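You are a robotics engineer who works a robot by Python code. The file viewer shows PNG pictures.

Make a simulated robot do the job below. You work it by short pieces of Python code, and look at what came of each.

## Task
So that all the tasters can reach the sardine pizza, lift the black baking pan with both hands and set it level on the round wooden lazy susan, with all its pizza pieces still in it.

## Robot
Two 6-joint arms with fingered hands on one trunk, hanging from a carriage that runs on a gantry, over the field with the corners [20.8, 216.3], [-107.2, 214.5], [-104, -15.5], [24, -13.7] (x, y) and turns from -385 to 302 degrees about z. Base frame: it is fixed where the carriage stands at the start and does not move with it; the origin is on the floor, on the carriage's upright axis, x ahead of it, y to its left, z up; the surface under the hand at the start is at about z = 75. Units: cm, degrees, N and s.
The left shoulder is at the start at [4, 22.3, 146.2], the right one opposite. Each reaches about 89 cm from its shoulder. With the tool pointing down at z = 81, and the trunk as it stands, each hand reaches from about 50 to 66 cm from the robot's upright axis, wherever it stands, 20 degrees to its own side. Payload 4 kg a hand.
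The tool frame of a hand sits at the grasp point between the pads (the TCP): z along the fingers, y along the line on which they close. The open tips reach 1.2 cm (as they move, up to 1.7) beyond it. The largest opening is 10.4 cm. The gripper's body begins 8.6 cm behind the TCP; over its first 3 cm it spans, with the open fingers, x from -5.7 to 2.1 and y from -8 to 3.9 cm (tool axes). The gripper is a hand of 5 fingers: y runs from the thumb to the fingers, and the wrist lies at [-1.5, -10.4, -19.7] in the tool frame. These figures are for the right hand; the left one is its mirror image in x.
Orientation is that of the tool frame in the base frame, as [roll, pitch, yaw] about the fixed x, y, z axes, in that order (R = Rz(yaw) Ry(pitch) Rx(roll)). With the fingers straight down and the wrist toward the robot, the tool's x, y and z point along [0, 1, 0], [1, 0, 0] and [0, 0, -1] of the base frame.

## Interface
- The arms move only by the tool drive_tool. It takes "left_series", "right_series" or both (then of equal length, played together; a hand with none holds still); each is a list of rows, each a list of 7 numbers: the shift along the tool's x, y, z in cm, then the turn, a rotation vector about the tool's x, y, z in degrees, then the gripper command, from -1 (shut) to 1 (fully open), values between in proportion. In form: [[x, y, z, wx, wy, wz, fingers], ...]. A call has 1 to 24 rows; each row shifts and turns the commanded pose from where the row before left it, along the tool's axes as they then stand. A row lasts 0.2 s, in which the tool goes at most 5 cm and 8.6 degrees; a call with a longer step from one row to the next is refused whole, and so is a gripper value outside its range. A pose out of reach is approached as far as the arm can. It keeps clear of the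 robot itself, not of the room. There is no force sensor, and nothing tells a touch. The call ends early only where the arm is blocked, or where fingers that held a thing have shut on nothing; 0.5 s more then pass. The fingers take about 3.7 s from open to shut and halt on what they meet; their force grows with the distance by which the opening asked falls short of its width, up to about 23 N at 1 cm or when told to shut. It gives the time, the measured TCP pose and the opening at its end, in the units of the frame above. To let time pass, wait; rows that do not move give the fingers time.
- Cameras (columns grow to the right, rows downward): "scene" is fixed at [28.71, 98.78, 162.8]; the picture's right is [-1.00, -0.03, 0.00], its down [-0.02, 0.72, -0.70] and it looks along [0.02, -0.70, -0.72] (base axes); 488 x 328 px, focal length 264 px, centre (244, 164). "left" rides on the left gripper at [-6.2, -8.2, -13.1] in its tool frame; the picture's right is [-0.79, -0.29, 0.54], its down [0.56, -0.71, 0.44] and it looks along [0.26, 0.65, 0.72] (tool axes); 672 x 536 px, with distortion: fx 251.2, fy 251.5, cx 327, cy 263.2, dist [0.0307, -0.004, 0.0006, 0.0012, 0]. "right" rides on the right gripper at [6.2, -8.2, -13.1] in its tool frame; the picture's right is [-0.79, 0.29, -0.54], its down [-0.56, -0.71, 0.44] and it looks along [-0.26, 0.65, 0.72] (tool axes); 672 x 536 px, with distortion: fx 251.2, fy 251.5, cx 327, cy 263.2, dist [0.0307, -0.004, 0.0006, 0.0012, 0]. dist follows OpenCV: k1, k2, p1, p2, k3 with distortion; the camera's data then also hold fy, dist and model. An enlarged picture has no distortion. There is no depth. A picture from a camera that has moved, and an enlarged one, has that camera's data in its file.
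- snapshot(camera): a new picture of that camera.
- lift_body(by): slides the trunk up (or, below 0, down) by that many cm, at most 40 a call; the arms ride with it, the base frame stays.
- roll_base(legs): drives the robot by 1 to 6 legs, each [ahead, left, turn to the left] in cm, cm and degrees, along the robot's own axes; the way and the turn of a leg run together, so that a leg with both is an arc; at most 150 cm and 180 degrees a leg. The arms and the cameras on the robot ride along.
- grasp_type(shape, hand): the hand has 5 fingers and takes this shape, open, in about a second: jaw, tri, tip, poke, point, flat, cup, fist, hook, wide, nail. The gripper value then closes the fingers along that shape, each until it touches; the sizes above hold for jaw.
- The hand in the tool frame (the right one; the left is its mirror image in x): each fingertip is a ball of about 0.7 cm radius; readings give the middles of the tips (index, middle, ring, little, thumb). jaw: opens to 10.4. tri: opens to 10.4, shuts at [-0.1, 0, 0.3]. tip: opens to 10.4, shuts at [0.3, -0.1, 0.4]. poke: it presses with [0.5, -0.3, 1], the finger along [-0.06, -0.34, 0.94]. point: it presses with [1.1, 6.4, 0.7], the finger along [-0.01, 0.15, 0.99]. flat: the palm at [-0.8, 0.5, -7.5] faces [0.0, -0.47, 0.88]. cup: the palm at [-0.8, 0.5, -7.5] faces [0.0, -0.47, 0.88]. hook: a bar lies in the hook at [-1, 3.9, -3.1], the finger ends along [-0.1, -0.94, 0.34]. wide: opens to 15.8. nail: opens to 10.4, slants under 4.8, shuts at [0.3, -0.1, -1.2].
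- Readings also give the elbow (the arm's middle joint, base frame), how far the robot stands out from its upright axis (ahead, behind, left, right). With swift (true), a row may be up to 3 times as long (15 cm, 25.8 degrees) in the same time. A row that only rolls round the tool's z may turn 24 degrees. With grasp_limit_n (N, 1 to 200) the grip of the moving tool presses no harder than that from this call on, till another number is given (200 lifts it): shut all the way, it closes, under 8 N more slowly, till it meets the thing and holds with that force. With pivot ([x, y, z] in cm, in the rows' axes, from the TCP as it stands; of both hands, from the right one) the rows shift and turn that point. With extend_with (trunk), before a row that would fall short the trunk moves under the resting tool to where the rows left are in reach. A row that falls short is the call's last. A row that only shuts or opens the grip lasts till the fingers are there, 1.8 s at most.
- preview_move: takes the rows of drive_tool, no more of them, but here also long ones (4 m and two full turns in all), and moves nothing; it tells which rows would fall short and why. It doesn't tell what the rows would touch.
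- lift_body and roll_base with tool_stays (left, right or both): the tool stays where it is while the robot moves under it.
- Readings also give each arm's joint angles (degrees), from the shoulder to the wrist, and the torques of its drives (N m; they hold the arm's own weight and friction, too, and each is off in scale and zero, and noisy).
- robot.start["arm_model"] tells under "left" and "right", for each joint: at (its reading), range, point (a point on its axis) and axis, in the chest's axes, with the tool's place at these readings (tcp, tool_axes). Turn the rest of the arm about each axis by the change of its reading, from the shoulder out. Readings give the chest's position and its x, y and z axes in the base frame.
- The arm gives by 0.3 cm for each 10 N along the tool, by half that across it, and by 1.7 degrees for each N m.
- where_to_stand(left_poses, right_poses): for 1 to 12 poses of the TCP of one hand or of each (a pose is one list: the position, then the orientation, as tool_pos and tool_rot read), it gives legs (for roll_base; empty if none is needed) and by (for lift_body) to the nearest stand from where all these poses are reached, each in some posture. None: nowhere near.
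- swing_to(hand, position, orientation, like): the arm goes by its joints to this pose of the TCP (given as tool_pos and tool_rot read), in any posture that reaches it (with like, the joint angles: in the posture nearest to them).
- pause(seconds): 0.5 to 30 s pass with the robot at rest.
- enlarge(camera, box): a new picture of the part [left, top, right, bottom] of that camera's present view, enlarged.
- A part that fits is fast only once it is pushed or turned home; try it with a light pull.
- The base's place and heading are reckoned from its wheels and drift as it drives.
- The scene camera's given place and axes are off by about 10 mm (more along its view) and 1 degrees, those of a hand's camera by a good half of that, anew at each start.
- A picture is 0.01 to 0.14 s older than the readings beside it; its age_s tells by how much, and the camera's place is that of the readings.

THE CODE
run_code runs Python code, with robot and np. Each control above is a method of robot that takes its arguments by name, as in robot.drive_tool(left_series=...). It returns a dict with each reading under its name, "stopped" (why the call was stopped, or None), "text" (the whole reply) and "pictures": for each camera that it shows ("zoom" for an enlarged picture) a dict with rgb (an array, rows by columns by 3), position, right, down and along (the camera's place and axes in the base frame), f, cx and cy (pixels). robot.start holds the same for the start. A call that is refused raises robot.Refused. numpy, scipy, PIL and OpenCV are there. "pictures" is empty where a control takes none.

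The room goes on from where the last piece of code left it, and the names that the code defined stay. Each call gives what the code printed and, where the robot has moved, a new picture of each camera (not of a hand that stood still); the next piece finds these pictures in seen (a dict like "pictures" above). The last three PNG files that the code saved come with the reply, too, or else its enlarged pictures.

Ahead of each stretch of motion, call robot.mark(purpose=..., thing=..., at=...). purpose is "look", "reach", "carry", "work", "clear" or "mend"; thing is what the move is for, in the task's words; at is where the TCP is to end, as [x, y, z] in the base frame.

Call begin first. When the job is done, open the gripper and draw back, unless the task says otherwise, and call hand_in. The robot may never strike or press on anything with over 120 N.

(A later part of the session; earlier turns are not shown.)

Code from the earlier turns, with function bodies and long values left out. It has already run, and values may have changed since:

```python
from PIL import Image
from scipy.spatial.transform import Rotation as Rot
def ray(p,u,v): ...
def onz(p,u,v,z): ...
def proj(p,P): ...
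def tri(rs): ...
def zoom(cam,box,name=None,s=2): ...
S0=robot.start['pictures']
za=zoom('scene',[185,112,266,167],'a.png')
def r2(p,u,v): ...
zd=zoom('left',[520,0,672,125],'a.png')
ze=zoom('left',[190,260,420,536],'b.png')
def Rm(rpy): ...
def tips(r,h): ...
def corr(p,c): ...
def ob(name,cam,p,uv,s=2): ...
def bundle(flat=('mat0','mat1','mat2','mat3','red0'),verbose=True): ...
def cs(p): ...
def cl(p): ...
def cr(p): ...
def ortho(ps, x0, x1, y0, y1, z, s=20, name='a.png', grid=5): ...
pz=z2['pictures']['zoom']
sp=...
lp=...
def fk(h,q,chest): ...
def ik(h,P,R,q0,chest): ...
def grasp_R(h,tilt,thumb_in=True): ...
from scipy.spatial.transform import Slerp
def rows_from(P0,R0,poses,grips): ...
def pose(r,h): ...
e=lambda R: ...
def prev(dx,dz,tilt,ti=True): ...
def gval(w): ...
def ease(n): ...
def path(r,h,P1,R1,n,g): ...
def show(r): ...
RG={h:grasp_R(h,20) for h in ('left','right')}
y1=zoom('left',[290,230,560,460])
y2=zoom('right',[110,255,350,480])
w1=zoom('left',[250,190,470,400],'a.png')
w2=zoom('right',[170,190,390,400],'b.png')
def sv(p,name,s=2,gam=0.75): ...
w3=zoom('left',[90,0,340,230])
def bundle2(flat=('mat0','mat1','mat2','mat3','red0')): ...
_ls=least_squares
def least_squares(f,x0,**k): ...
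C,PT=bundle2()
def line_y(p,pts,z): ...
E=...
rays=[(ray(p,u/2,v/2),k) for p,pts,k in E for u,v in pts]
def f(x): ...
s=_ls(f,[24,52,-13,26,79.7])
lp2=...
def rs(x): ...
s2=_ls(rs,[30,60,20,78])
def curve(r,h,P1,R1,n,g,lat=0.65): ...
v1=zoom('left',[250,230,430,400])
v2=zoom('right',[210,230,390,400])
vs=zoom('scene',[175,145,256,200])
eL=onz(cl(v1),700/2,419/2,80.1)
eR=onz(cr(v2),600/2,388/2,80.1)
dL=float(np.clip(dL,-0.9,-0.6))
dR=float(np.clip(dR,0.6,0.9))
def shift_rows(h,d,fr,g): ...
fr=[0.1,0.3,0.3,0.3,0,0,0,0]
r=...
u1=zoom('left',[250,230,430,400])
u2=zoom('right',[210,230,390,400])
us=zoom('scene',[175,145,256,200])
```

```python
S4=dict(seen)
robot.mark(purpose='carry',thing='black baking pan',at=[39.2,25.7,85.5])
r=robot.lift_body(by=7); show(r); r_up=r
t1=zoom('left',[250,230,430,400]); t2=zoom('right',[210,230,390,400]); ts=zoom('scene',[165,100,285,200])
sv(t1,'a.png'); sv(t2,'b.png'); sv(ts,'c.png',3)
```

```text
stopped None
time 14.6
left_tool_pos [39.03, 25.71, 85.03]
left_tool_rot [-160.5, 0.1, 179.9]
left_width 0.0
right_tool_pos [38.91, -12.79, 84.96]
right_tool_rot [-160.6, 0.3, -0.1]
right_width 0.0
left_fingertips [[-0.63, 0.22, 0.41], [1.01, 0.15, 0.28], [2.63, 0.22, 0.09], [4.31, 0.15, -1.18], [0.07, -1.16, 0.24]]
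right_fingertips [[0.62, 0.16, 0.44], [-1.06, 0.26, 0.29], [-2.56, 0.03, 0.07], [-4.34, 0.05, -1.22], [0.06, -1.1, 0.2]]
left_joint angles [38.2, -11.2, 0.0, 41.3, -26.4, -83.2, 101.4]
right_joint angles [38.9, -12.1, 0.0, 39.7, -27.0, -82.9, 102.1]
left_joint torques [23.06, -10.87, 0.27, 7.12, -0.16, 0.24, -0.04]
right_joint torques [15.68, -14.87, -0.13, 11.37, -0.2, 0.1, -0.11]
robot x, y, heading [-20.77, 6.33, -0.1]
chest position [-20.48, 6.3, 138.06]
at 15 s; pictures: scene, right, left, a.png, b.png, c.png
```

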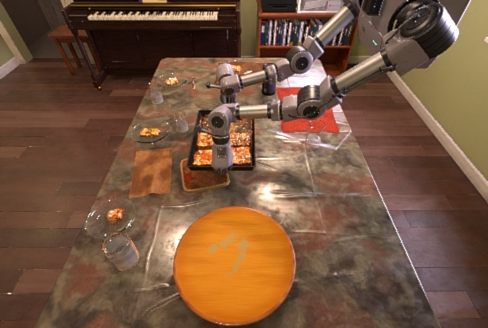

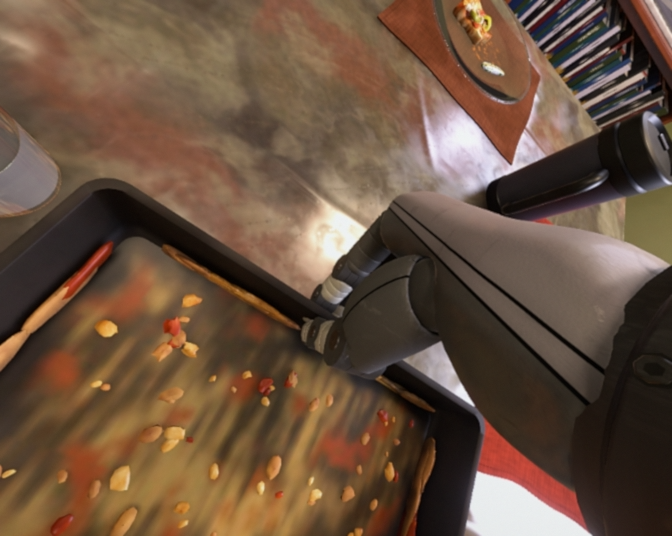

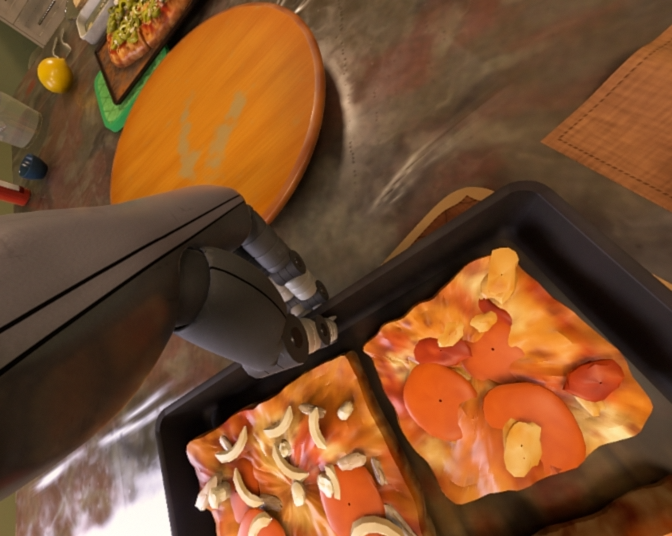

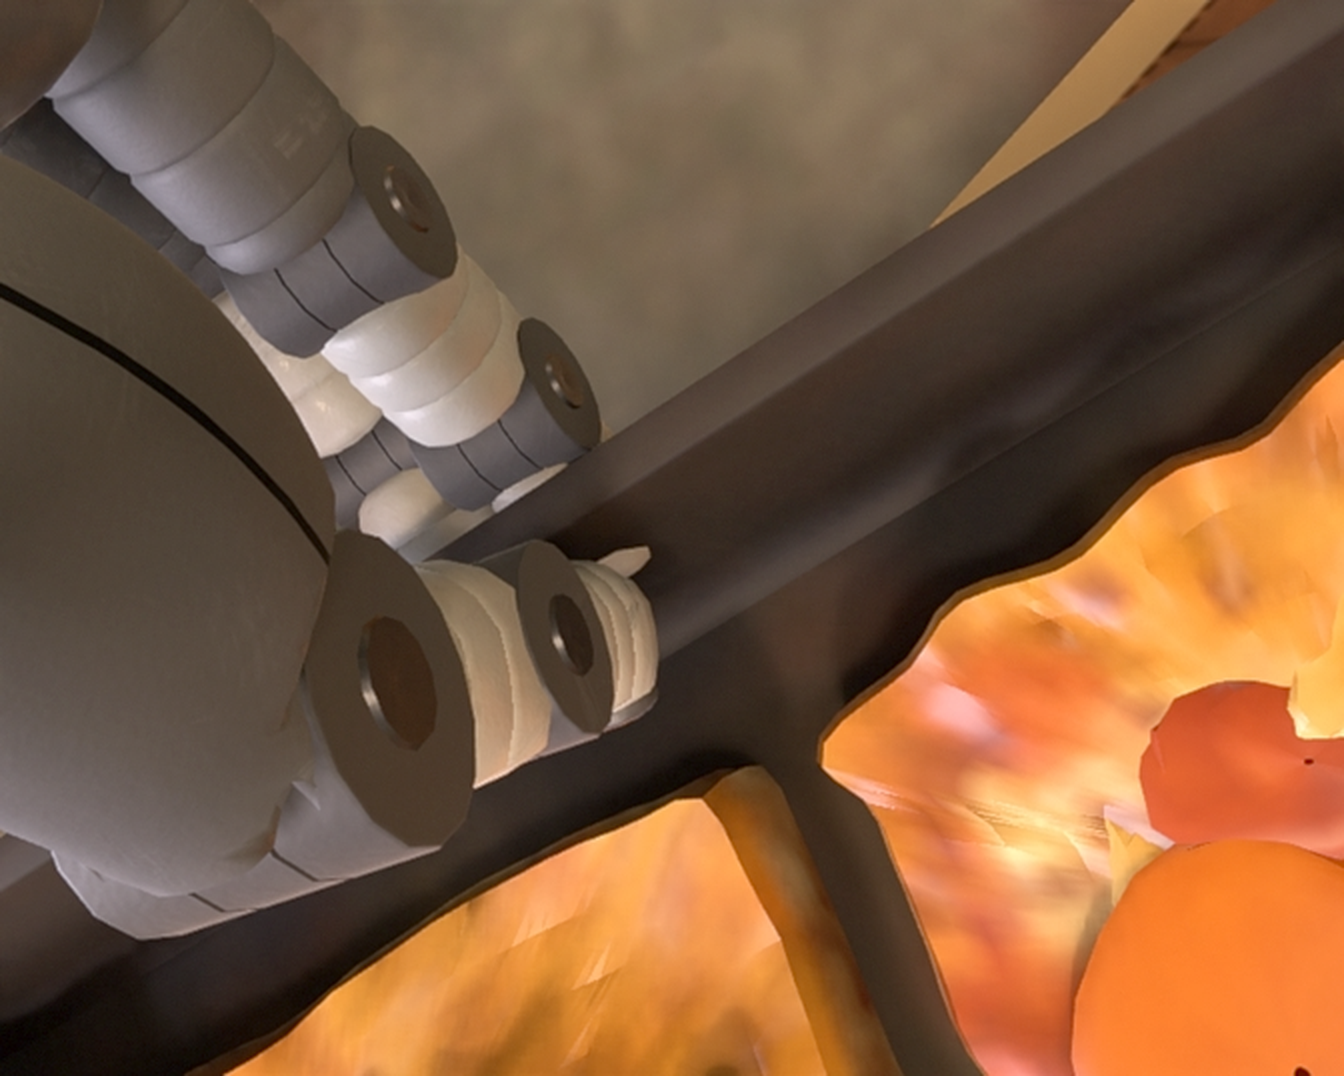

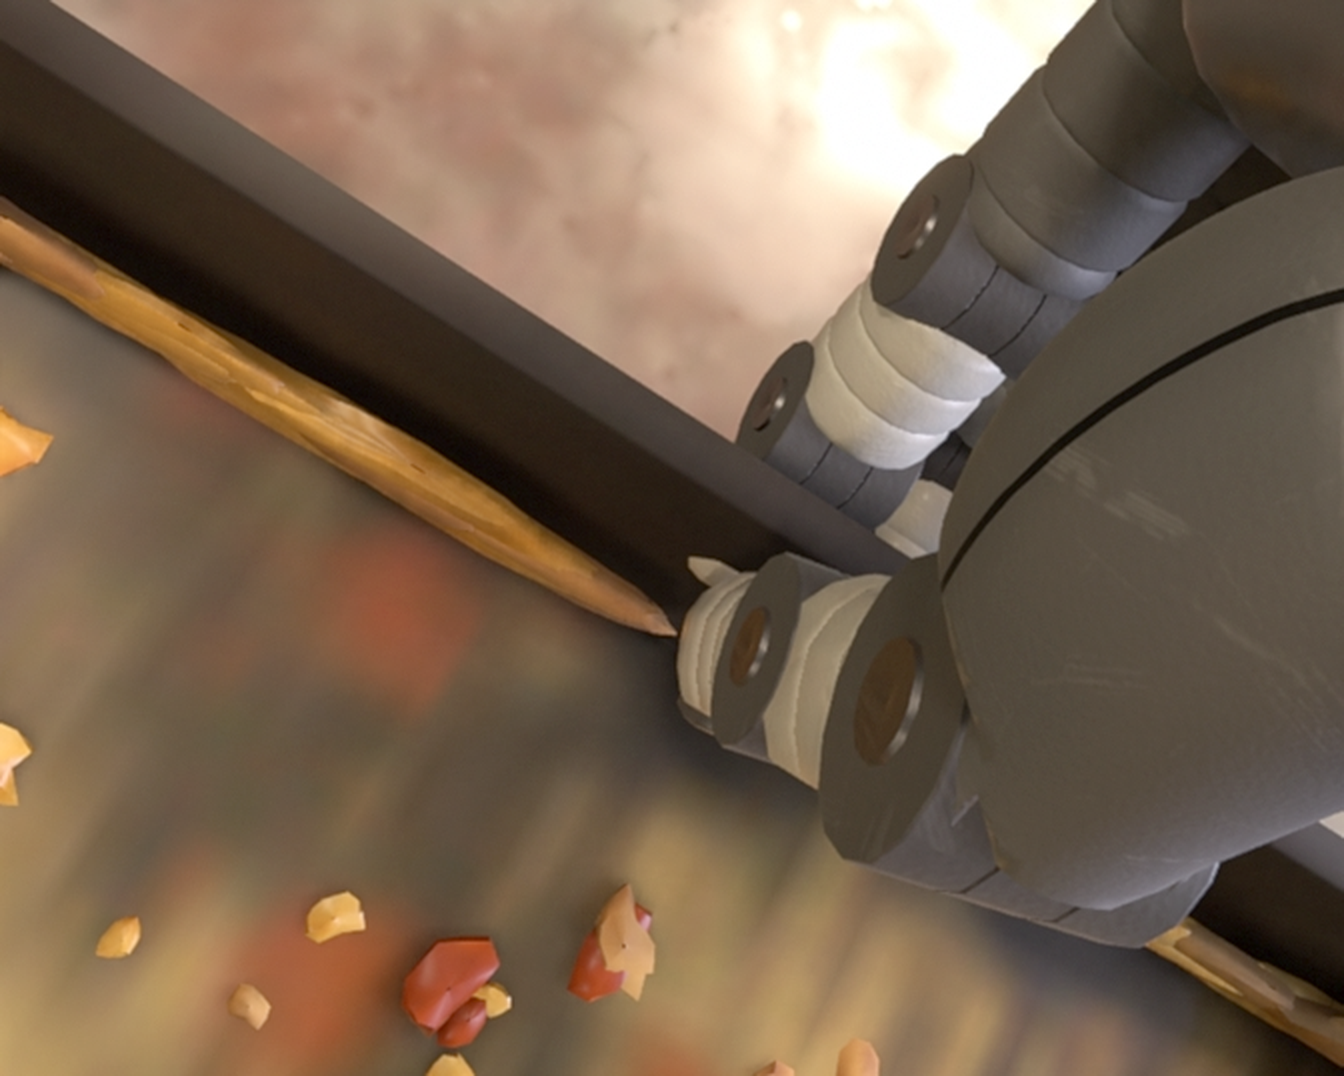

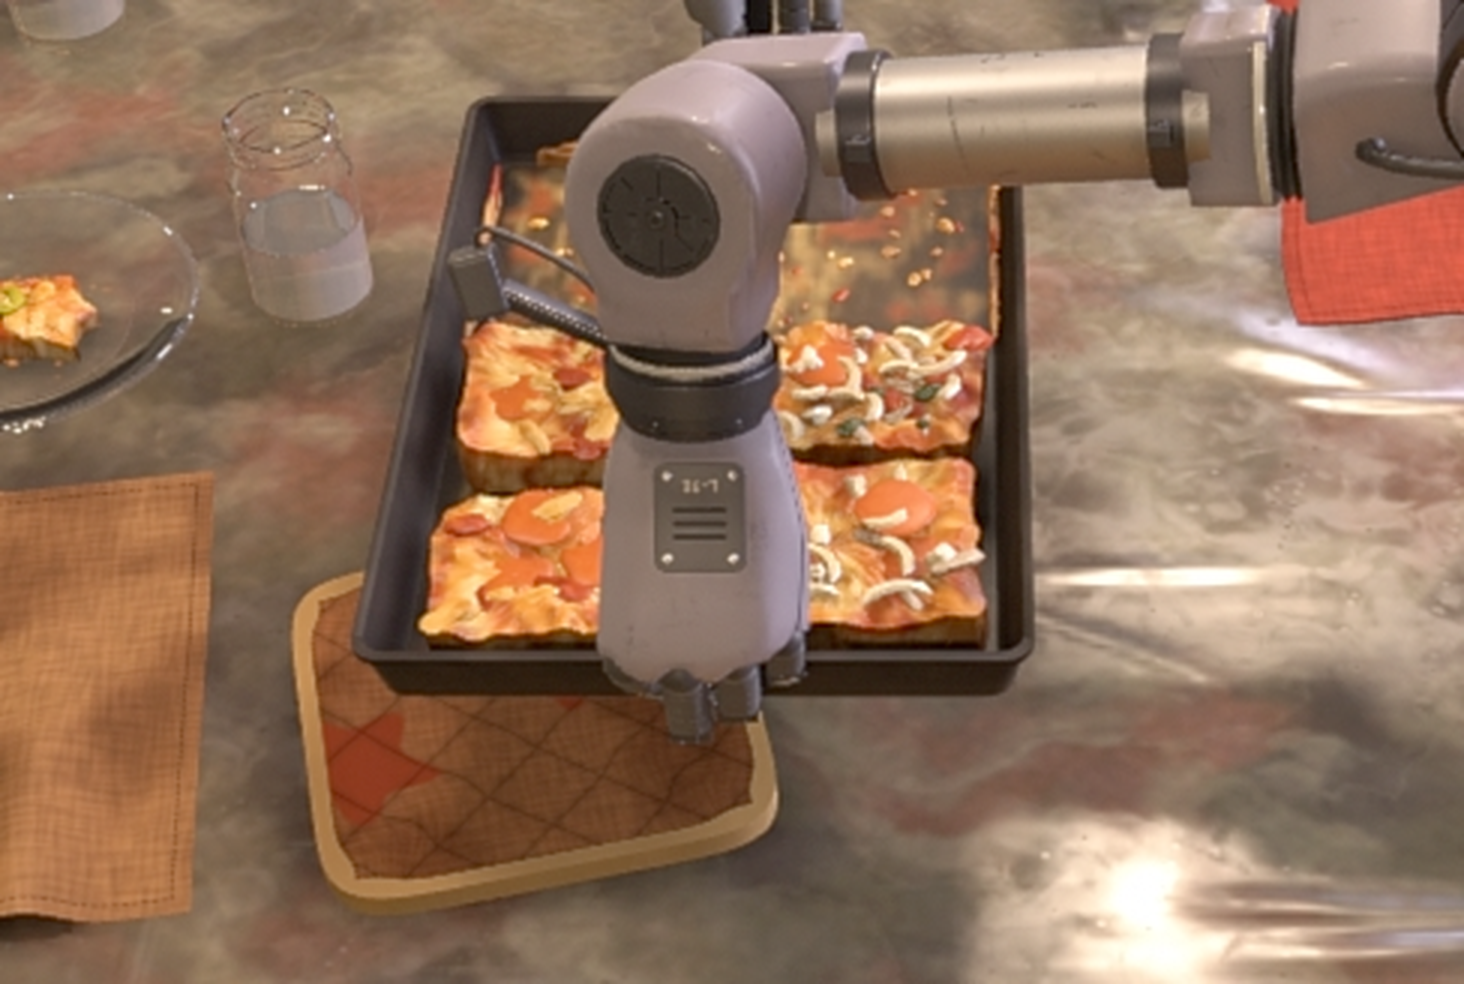

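```python
S5=dict(seen)
robot.mark(purpose='carry',thing='black baking pan',at=[32.4,78.5,85.0])
r=robot.roll_base(legs=[[-6.7,52.4,0]]); show(r); r_ov=r
q1=zoom('scene',[150,180,320,328]); sv(q1,'a.png',3)
```

```text
stopped None
time 18.0
left_tool_pos [32.75, 78.95, 85.05]
left_tool_rot [-160.5, 0.1, 179.9]
left_width 0.0
right_tool_pos [32.56, 40.43, 85.05]
right_tool_rot [-160.6, 0.3, -0.1]
right_width 0.0
left_fingertips [[-0.63, 0.22, 0.41], [1.01, 0.15, 0.28], [2.63, 0.22, 0.09], [4.31, 0.15, -1.18], [-0.03, -0.98, 0.29]]
right_fingertips [[0.62, 0.16, 0.44], [-1.06, 0.26, 0.29], [-2.56, 0.03, 0.07], [-4.34, 0.05, -1.22], [0.06, -1.1, 0.2]]
left_joint angles [38.2, -11.2, 0.0, 41.5, -26.4, -83.2, 101.3]
right_joint angles [38.9, -12.1, 0.0, 39.7, -27.0, -82.9, 102.0]
left_joint torques [23.37, -10.13, 0.19, 6.8, -0.08, 0.25, -0.06]
right_joint torques [15.77, -14.69, -0.06, 10.78, -0.14, 0.18, -0.01]
robot x, y, heading [-26.95, 59.46, -0.1]
chest position [-26.89, 59.4, 138.1]
at 18 s; pictures: scene, right, left, a.png
```

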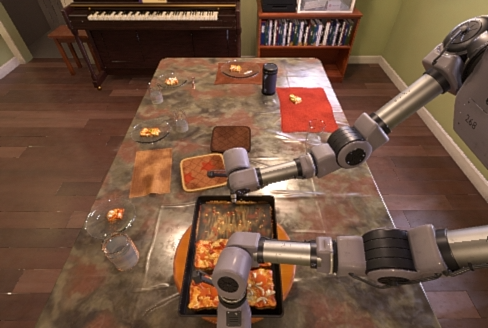

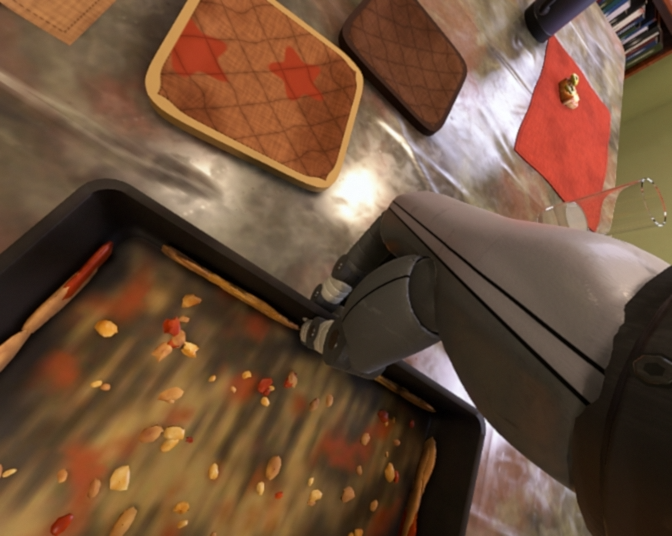

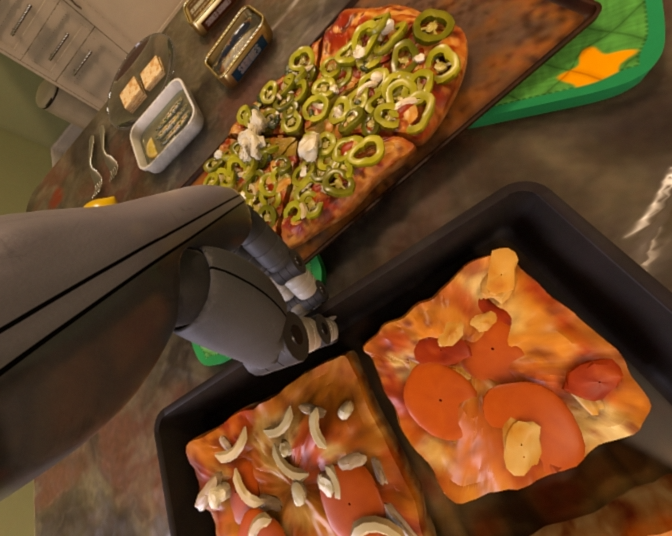

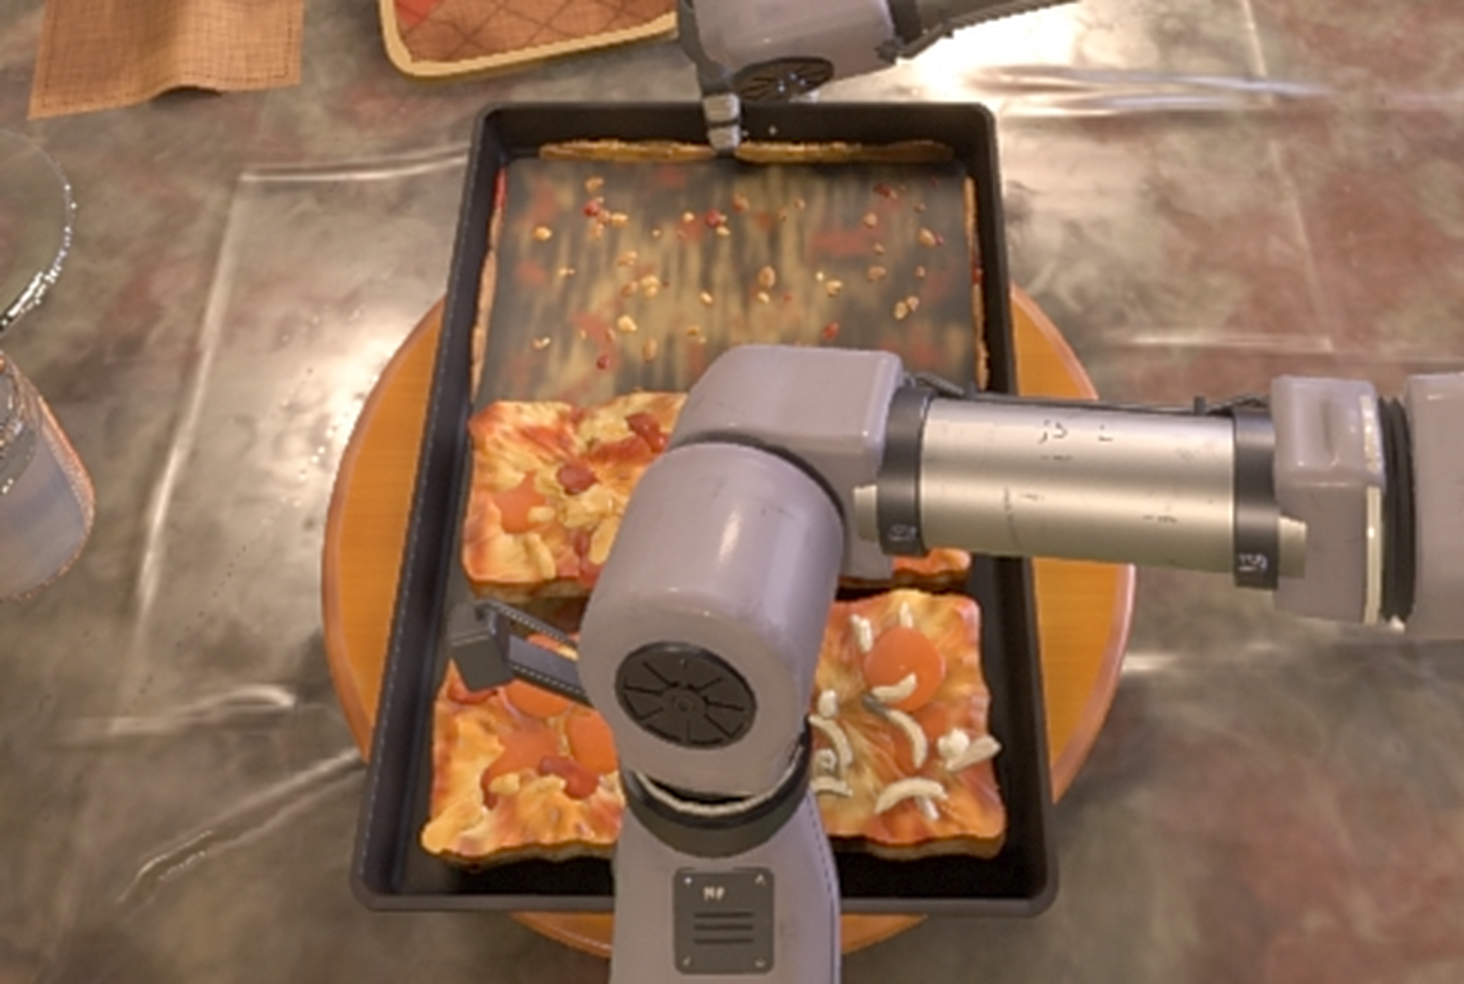

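```python
S6=dict(seen)
E=[((600,101),'yr'),((900,102),'yr'),((458,220),'xf'),((372,780),'xf'),((1003,220),'xn'),((1052,780),'xn'),((480,911),'yl'),((940,915),'yl')]
for (u,v),k in E: print(k,onz(cs(q1),u/3,v/3,86.7).round(2))
print('tray edge',[onz(cl(S6['left']),u,v,77.5).round(1) for u,v in ((320,254),(400,182),(598,12))])
print('trivet corner now',onz(cr(S6['right']),159,93,76.35).round(1),'was',PT['trivet inner corner'].round(1),'mat',onz(cr(S6['right']),71,43,75.05).round(1),PT['mat2'].round(1))
```

```text
yr [39.27 40.32 86.7 ]
yr [23.09 40.19 86.7 ]
xf [45.85 47.97 86.7 ]
xf [45.52 74.63 86.7 ]
xn [18.07 47.63 86.7 ]
xn [18.02 74.31 86.7 ]
yl [40.52 79.29 86.7 ]
yl [22.79 79.23 86.7 ]
tray edge [array([32.5, 86. , 77.5]), array([42.7, 87.2, 77.5]), array([60.7, 88.8, 77.5])]
trivet corner now [52.9 29.4 76.4] was [52.7 29.6 76.3] mat [60.2 30.1 75. ] [59.9 30.4 75. ]
at 18 s; pictures: none, as the robot has not moved
```

```python
fr=np.array([0.3,0.6,0.8,0.7,0.55,0.4,0.3,0.25,0.2,0.2,0.15]); fr/=fr.sum()
d=[-0.1,-0.55,-4.45]
robot.mark(purpose='carry',thing='black baking pan',at=[32.6,78.4,80.8])
r=robot.drive_tool(left_series=shift_rows('left',d,fr,-1),right_series=shift_rows('right',d,fr,-1)); show(r); r_set=r
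q2=zoom('scene',[150,180,320,328]); sv(q2,'a.png',3)
```

```text
stopped None
time 20.5
left_tool_pos [32.78, 78.51, 80.94]
left_tool_rot [-160.6, 0.2, 180.0]
left_width 0.0
right_tool_pos [32.67, 39.85, 80.94]
right_tool_rot [-160.6, 0.1, -0.2]
right_width 0.0
left_fingertips [[-0.58, 0.1, 0.43], [1.01, 0.15, 0.28], [2.63, 0.22, 0.09], [4.31, 0.15, -1.18], [-0.06, -1.09, 0.21]]
right_fingertips [[0.48, 0.01, 0.36], [-1.06, 0.26, 0.29], [-2.65, 0.16, -0.01], [-4.34, 0.05, -1.22], [0.04, -1.23, 0.2]]
left_joint angles [42.5, -10.8, 0.0, 25.4, -26.7, -72.6, 106.9]
right_joint angles [43.6, -10.7, 0.0, 22.9, -26.6, -71.5, 107.1]
left_joint torques [19.11, -10.22, 0.27, 5.03, 0.56, 0.69, -0.06]
right_joint torques [14.62, -12.91, -0.15, 9.52, 0.27, 0.61, 0.0]
robot x, y, heading [-26.96, 59.5, -0.1]
chest position [-26.87, 59.42, 138.13]
at 21 s; pictures: scene, right, left, a.png
```

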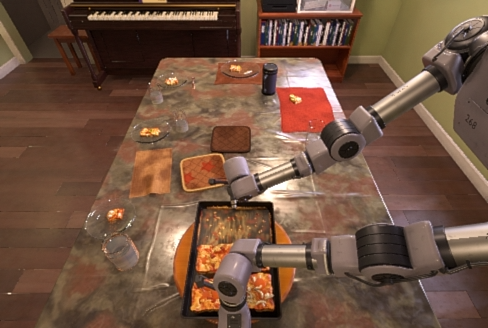

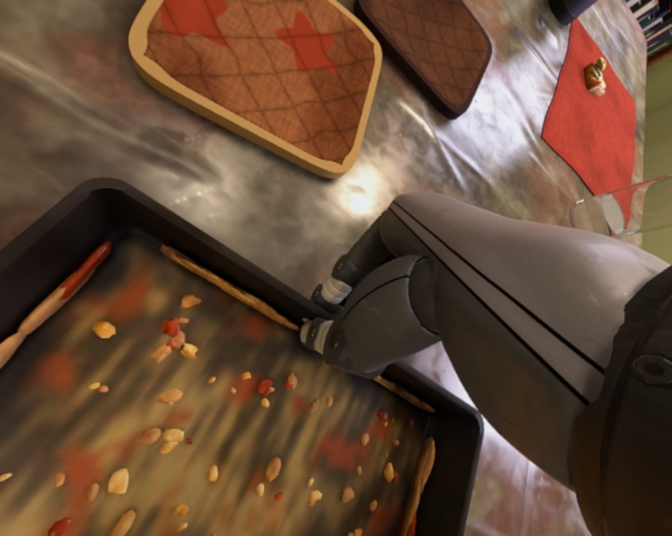

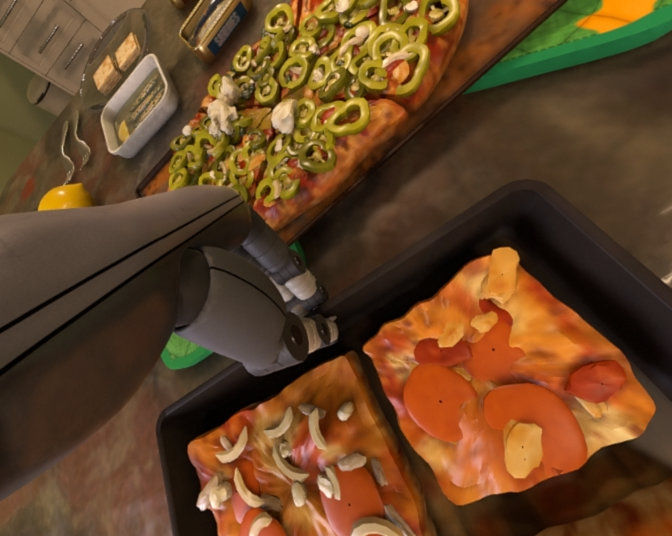

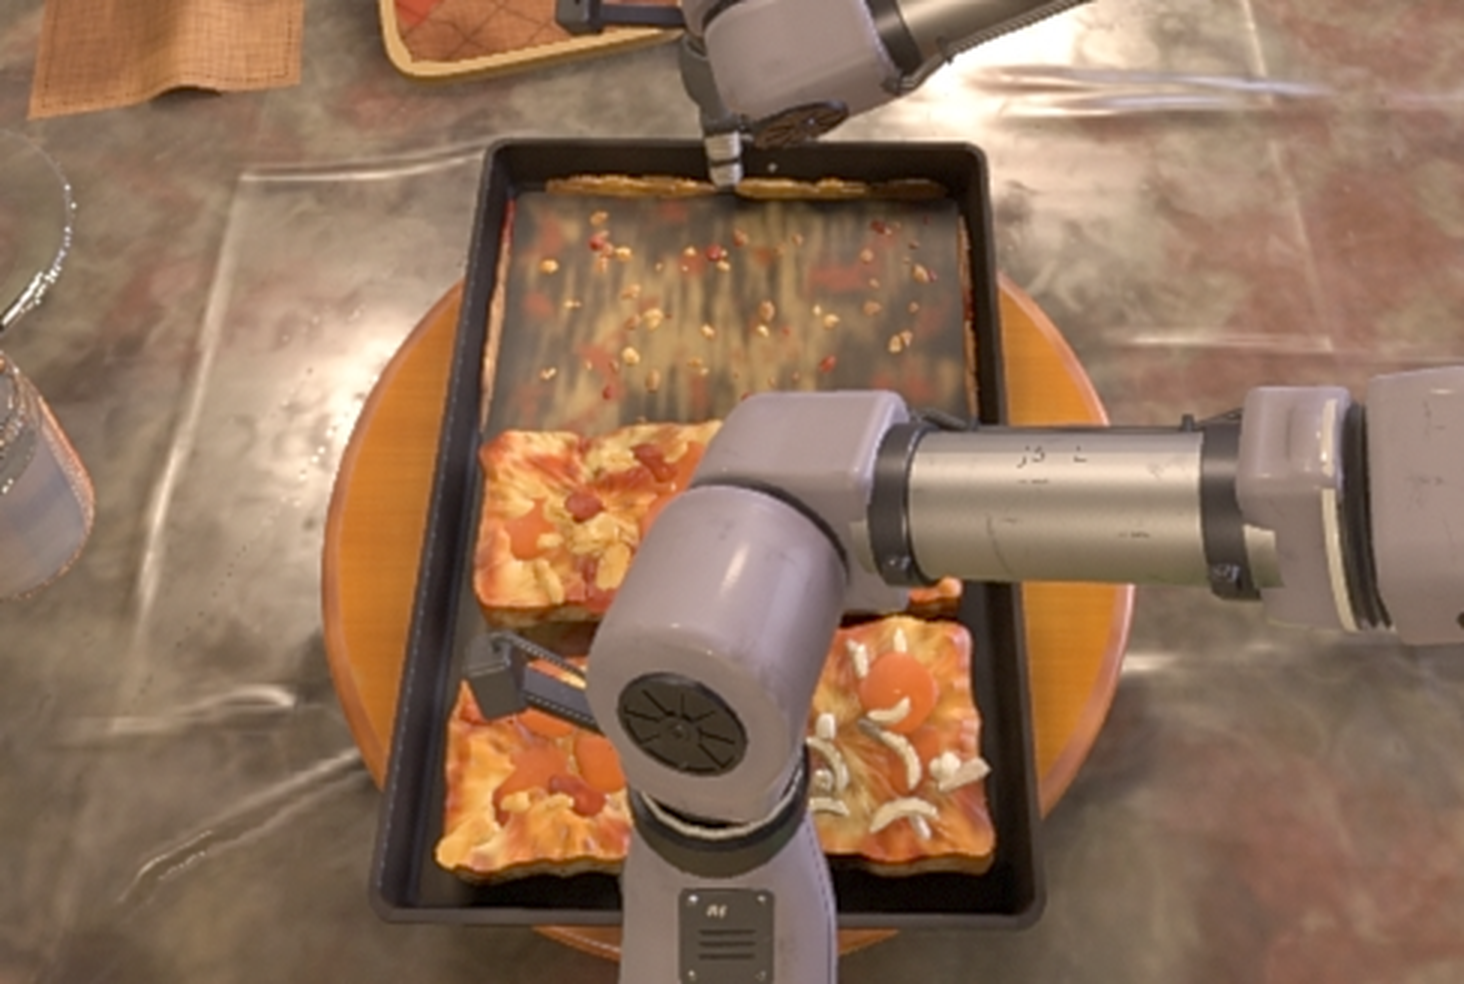

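```python
robot.mark(purpose='clear',thing='black baking pan',at=[32.7,78.9,80.9])
g=gval(2.4)
def rel(h):
    sg=1 if h=='left' else -1
    return [[*map(float,RG[h].T@np.array([0,sg*dy,dz])),0,0,0,gg] for dy,dz,gg in ((0.45,0,-1),(0.3,0,g),(0.15,0.1,g),(0,0.1,g))]
r=robot.drive_tool(left_series=rel('left'),right_series=rel('right')); show(r)
def away(h):
    sg=1 if h=='left' else -1
    st_=[(0,0.1,0.6,g),(0,0.2,1.2,g),(0,0.3,1.8,g),(-0.3,0.4,2.4,g),(-0.8,0.6,2.6,g),(-1.4,0.8,2.6,1),(-2,0.9,2.4,1),(-2.2,0.9,2,1),(-2.2,0.9,1.5,1),(-2,0.7,1,1),(-1.5,0.5,0.6,1),(-1,0.3,0.3,1),(-0.5,0.1,0.1,1)]
    return [[*map(float,RG[h].T@np.array([dx,sg*dy,dz])),0,0,0,gg] for dx,dy,dz,gg in st_]
if not r['stopped'] and min(r['left_width'],r['right_width'])>1.9:
    pv=robot.preview_move(left_series=away('left'),right_series=away('right'))['text']; print(pv)
    if pv.startswith('every row'):
        robot.mark(purpose='clear',thing='black baking pan',at=[18.8,85.6,100])
        r=robot.drive_tool(left_series=away('left'),right_series=away('right')); show(r)
q3=zoom('scene',[150,180,320,328]); sv(q3,'a.png',3)
```

```text
stopped None
time 21.8
left_tool_pos [32.89, 78.91, 80.94]
left_tool_rot [-160.1, 0.3, -180.0]
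left_width 1.56
right_tool_pos [32.67, 39.34, 80.99]
right_tool_rot [-160.1, 0.0, -0.4]
right_width 1.43
left_fingertips [[-0.74, 1.36, 0.53], [1.04, 1.31, 0.26], [2.66, 1.12, -0.07], [4.57, 1.25, -1.22], [0.01, -2.01, 0.3]]
right_fingertips [[0.62, 1.11, 0.53], [-1.02, 1.27, 0.4], [-2.72, 1.22, 0.0], [-4.64, 1.23, -1.09], [0.03, -2.09, 0.27]]
left_joint angles [41.9, -10.3, 0.0, 26.9, -25.8, -73.1, 105.8]
right_joint angles [42.8, -10.3, 0.0, 25.1, -25.8, -72.5, 105.9]
left_joint torques [19.59, -2.31, 0.16, 5.19, -1.09, -0.12, -0.06]
right_joint torques [13.94, -3.48, -0.1, 9.55, -1.24, -0.21, -0.02]
robot x, y, heading [-26.95, 59.5, -0.1]
chest position [-26.81, 59.56, 138.1]
at 22 s; pictures: scene, right, left, a.png
```

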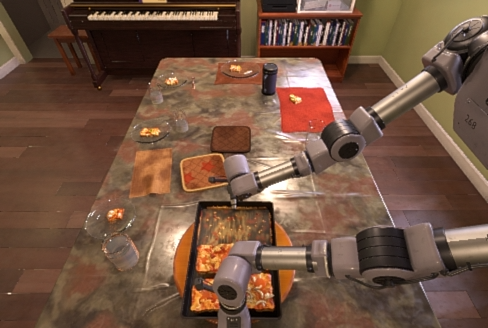

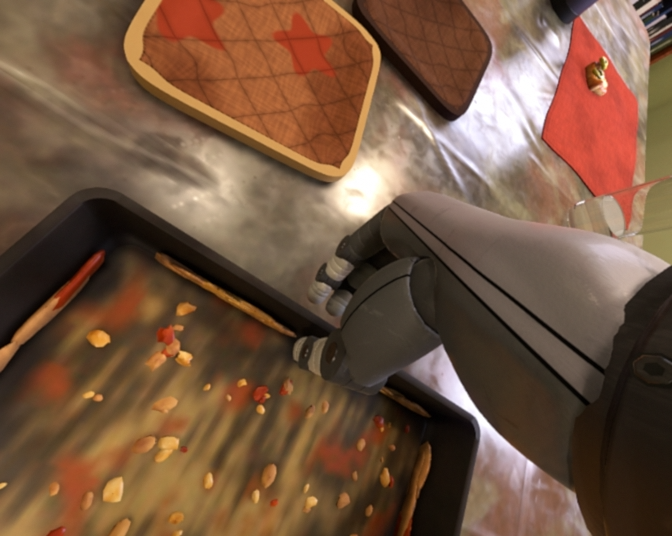

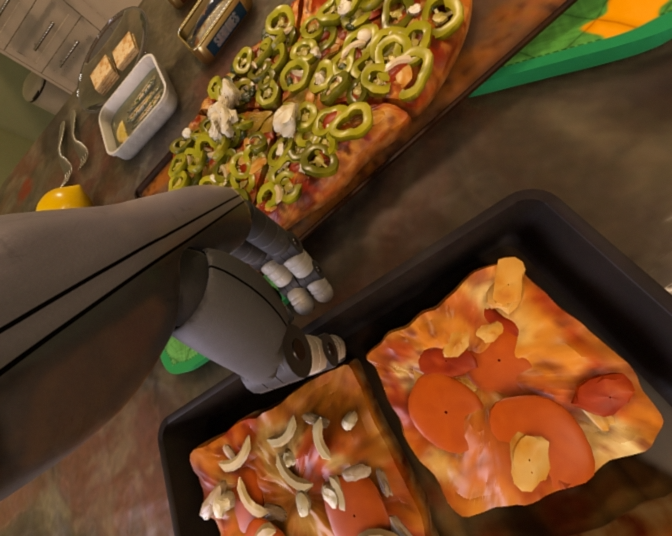

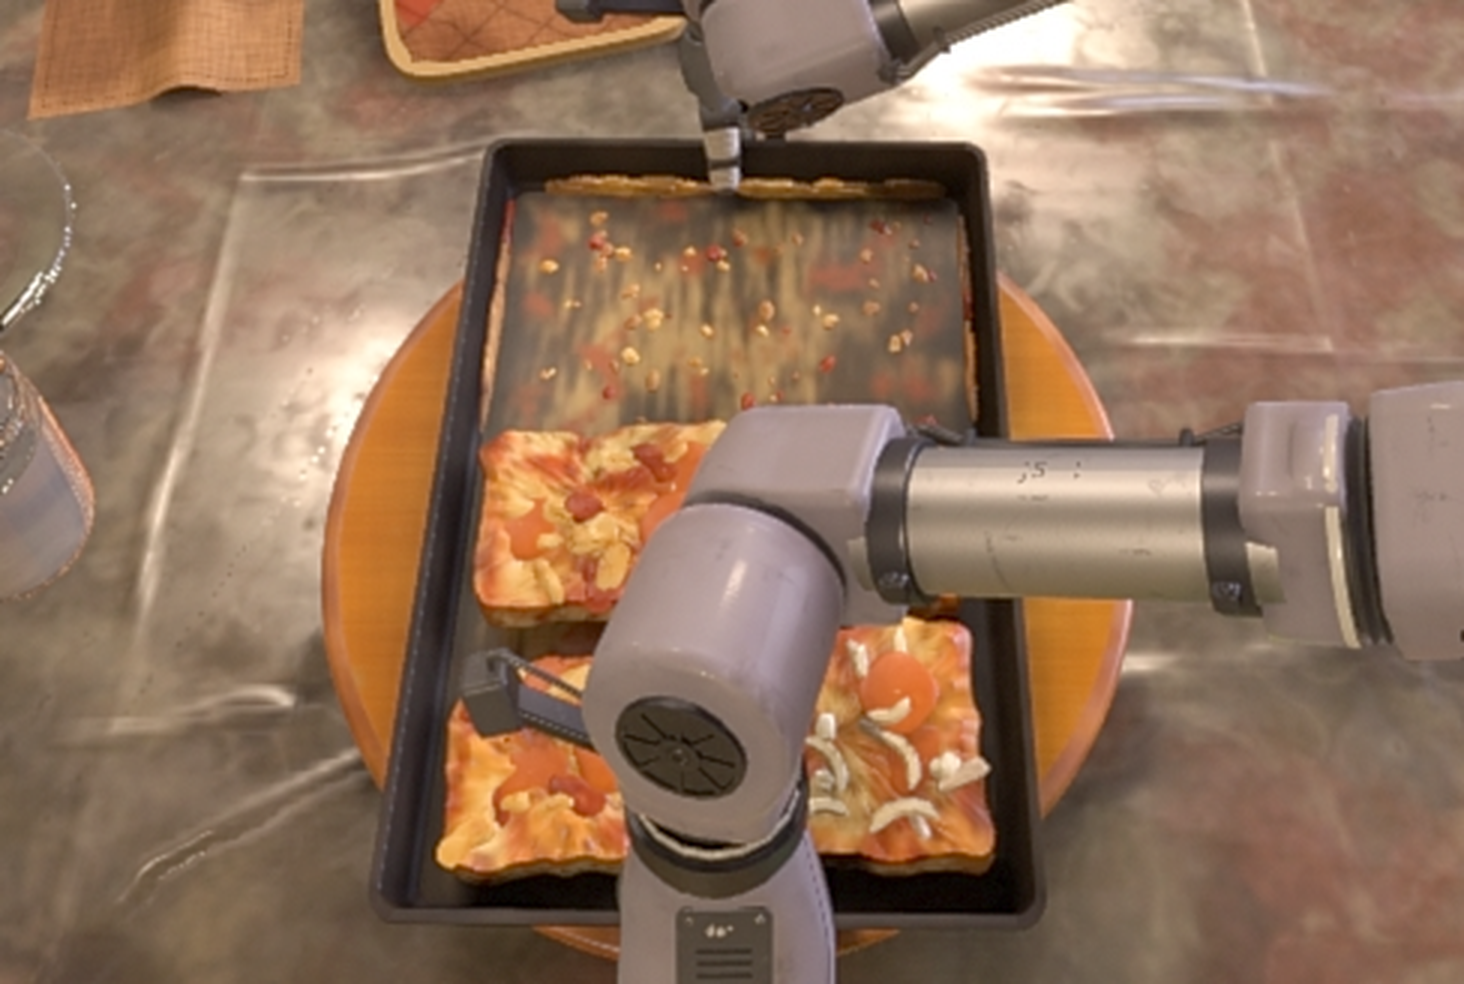

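```python
def away(h):
    sg=1 if h=='left' else -1
    st_=[(0,0.05,0.6,g),(0,0.15,1.2,g),(0,0.3,1.8,g),(-0.3,0.5,2.4,1),(-0.8,0.7,2.6,1),(-1.4,0.9,2.6,1),(-2,1,2.4,1),(-2.2,1,2,1),(-2.2,1,1.5,1),(-2,0.8,1,1),(-1.8,0.6,0.7,1),(-1.4,0.4,0.5,1),(-1,0.3,0.3,1),(-0.6,0.2,0.2,1),(-0.3,0.1,0.1,1)]
    return [[*map(float,RG[h].T@np.array([dx,sg*dy,dz])),0,0,0,gg] for dx,dy,dz,gg in st_]
pv=robot.preview_move(left_series=away('left'),right_series=away('right'))['text']; print(pv)
if pv.startswith('every row'):
    robot.mark(purpose='clear',thing='black baking pan',at=[16.9,86.9,100.8])
    r=robot.drive_tool(left_series=away('left'),right_series=away('right')); show(r)
q4=zoom('scene',[150,180,320,328]); sv(q4,'a.png',3)
now=robot.snapshot(camera='scene')['pictures']['scene']
Image.fromarray(np.vstack([S0['scene']['rgb'],now['rgb']])).resize((976,1312),Image.LANCZOS).save('b.png')
```

```text
left hand would fall short: row 11, 12, 13, 15 (row 11: joint 5 at its end (1 is at the shoulder); short by 2.3 cm and 0.0 degrees; the last pose is in reach with the trunk moved by 5.0 cm; with extend_with the robot looks for a place from which the rows are in reach)
right hand would fall short: row 11, 12, 13, 15 (row 11: joint 5 at its end (1 is at the shoulder); short by 2.3 cm and 1.0 degrees; the last pose is in reach with the trunk moved by 5.0 cm; with extend_with the robot looks for a place from which the rows are in reach)
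left fingertips at the last pose, as now bent (base frame): [[17.5, 88.4, 100.0], [15.8, 88.4, 100.0], [14.1, 88.3, 100.4], [12.1, 88.9, 101.5], [16.8, 84.6, 101.4]]
right fingertips at the last pose, as now bent (base frame): [[17.4, 29.9, 99.9], [15.7, 30.0, 100.0], [14.0, 29.8, 100.4], [12.0, 29.3, 101.5], [16.7, 33.7, 101.5]]
at 22 s; pictures: scene, a.png, b.png
```

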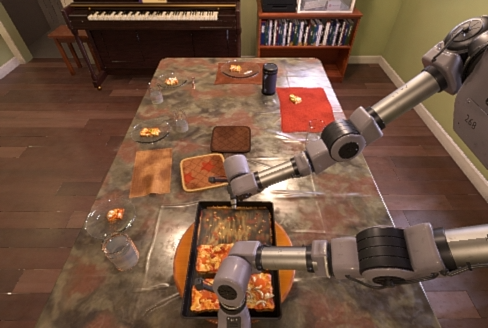

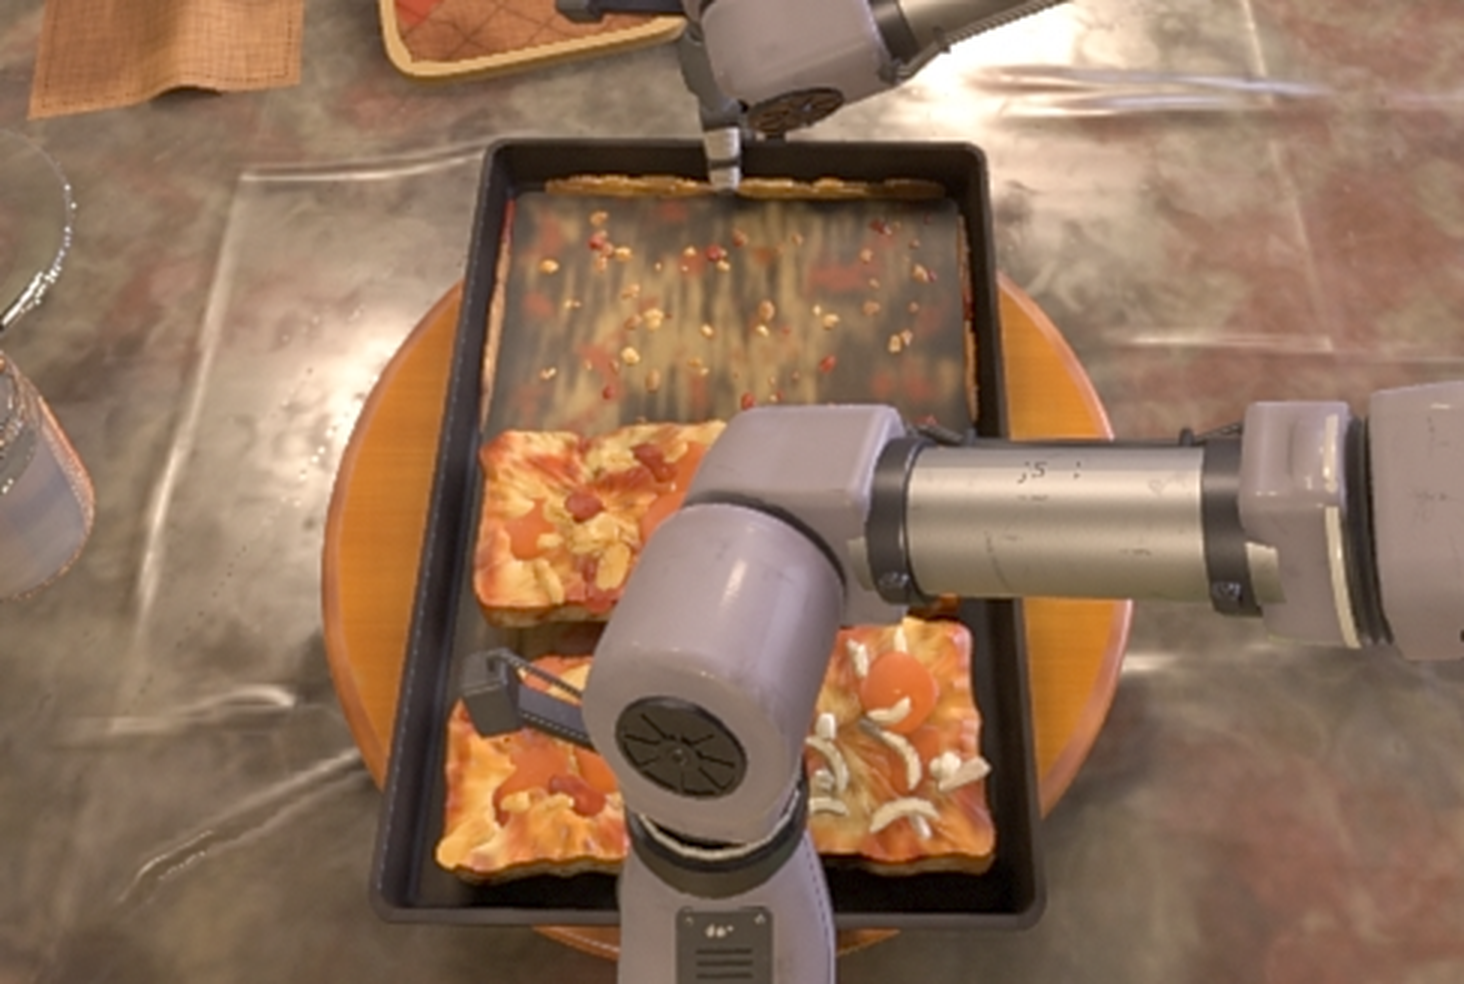

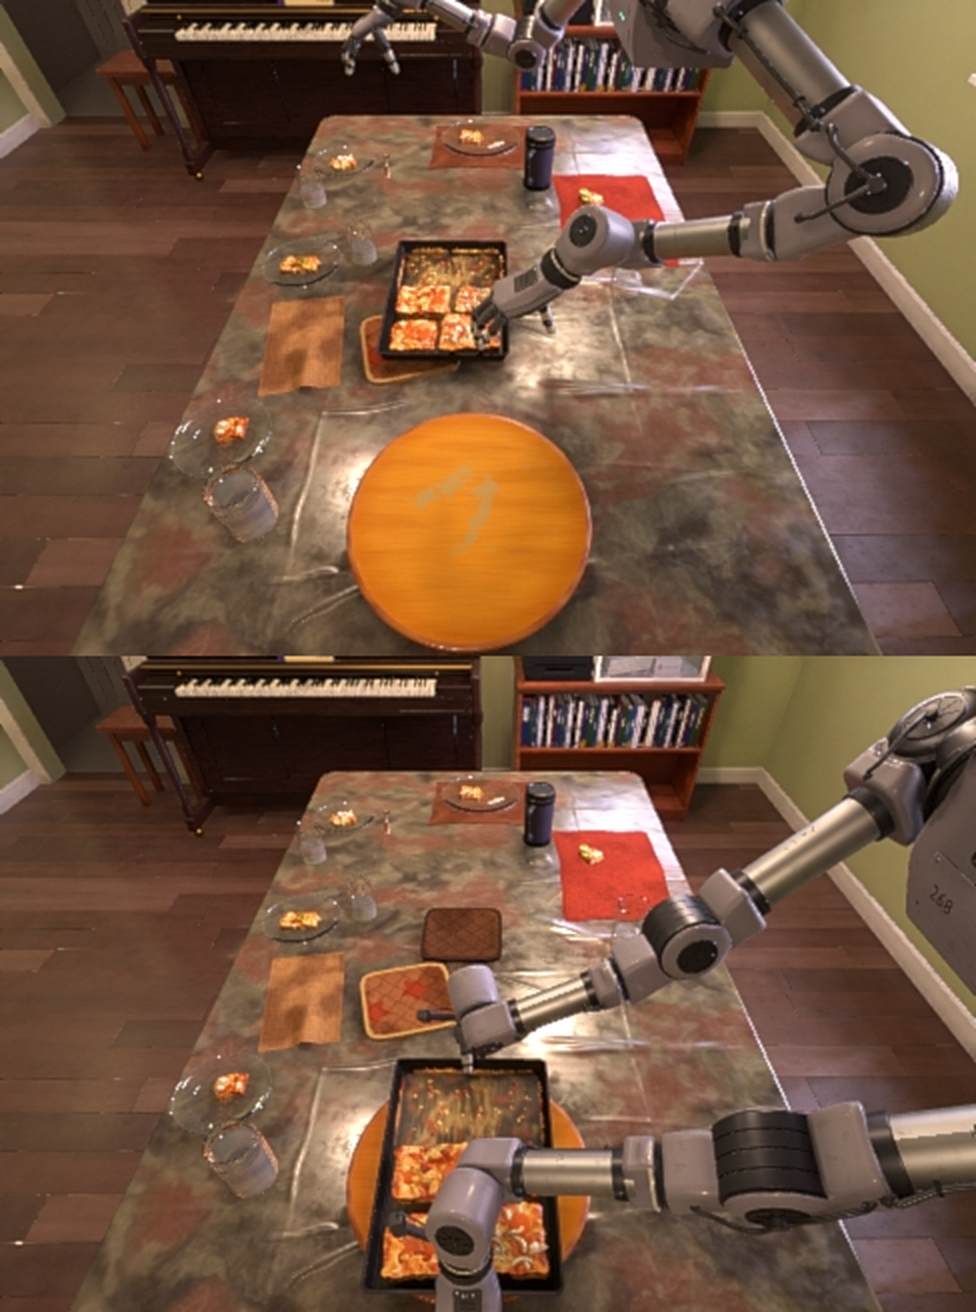

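```python
def away(h):
    sg=1 if h=='left' else -1
    st_=[(0,0.05,0.6,g),(0,0.15,1.2,g),(0,0.3,1.8,g),(-0.3,0.5,2.4,g),(-0.8,0.7,2.6,1),(-1.4,0.9,2.6,1),(-2,1,2.4,1),(-2.2,1,2,1),(-2.2,1,1.5,1),(-2,0.8,1,1),(-1.8,0.6,0.7,1),(-1.4,0.4,0.5,1),(-1,0.3,0.3,1),(-0.6,0.2,0.2,1),(-0.4,0.15,0.15,1),(-0.2,0.1,0.1,1)]
    return [[*map(float,RG[h].T@np.array([dx*0.55,sg*dy,dz])),0,0,0,gg] for dx,dy,dz,gg in st_]
pv=robot.preview_move(left_series=away('left'),right_series=away('right'))['text']; print(pv)
if pv.startswith('every row'):
    robot.mark(purpose='clear',thing='black baking pan',at=[23.9,87.0,101.0])
    r=robot.drive_tool(left_series=away('left'),right_series=away('right')); show(r)
q4=zoom('scene',[150,180,320,328]); sv(q4,'a.png',3)
```

```text
left hand would fall short: row 12, 13, 15 (row 12: joint 5 at its end (1 is at the shoulder); short by 0.4 cm and 0.0 degrees; the last pose is in reach with the trunk moved by 5.0 cm; with extend_with the robot looks for a place from which the rows are in reach)
right hand would fall short: row 13, 15 (row 13: joint 5 at its end (1 is at the shoulder); short by 0.9 cm and 0.0 degrees; the last pose is in reach with the trunk moved by 5.0 cm; with extend_with the robot looks for a place from which the rows are in reach)
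left fingertips at the last pose, as now bent (base frame): [[24.6, 88.5, 100.2], [22.9, 88.5, 100.1], [21.2, 88.5, 100.6], [19.2, 89.1, 101.6], [23.9, 84.8, 101.6]]
right fingertips at the last pose, as now bent (base frame): [[24.4, 29.7, 100.0], [22.7, 29.8, 100.2], [21.0, 29.7, 100.5], [19.0, 29.2, 101.6], [23.7, 33.5, 101.6]]
at 22 s; pictures: scene, a.png
```

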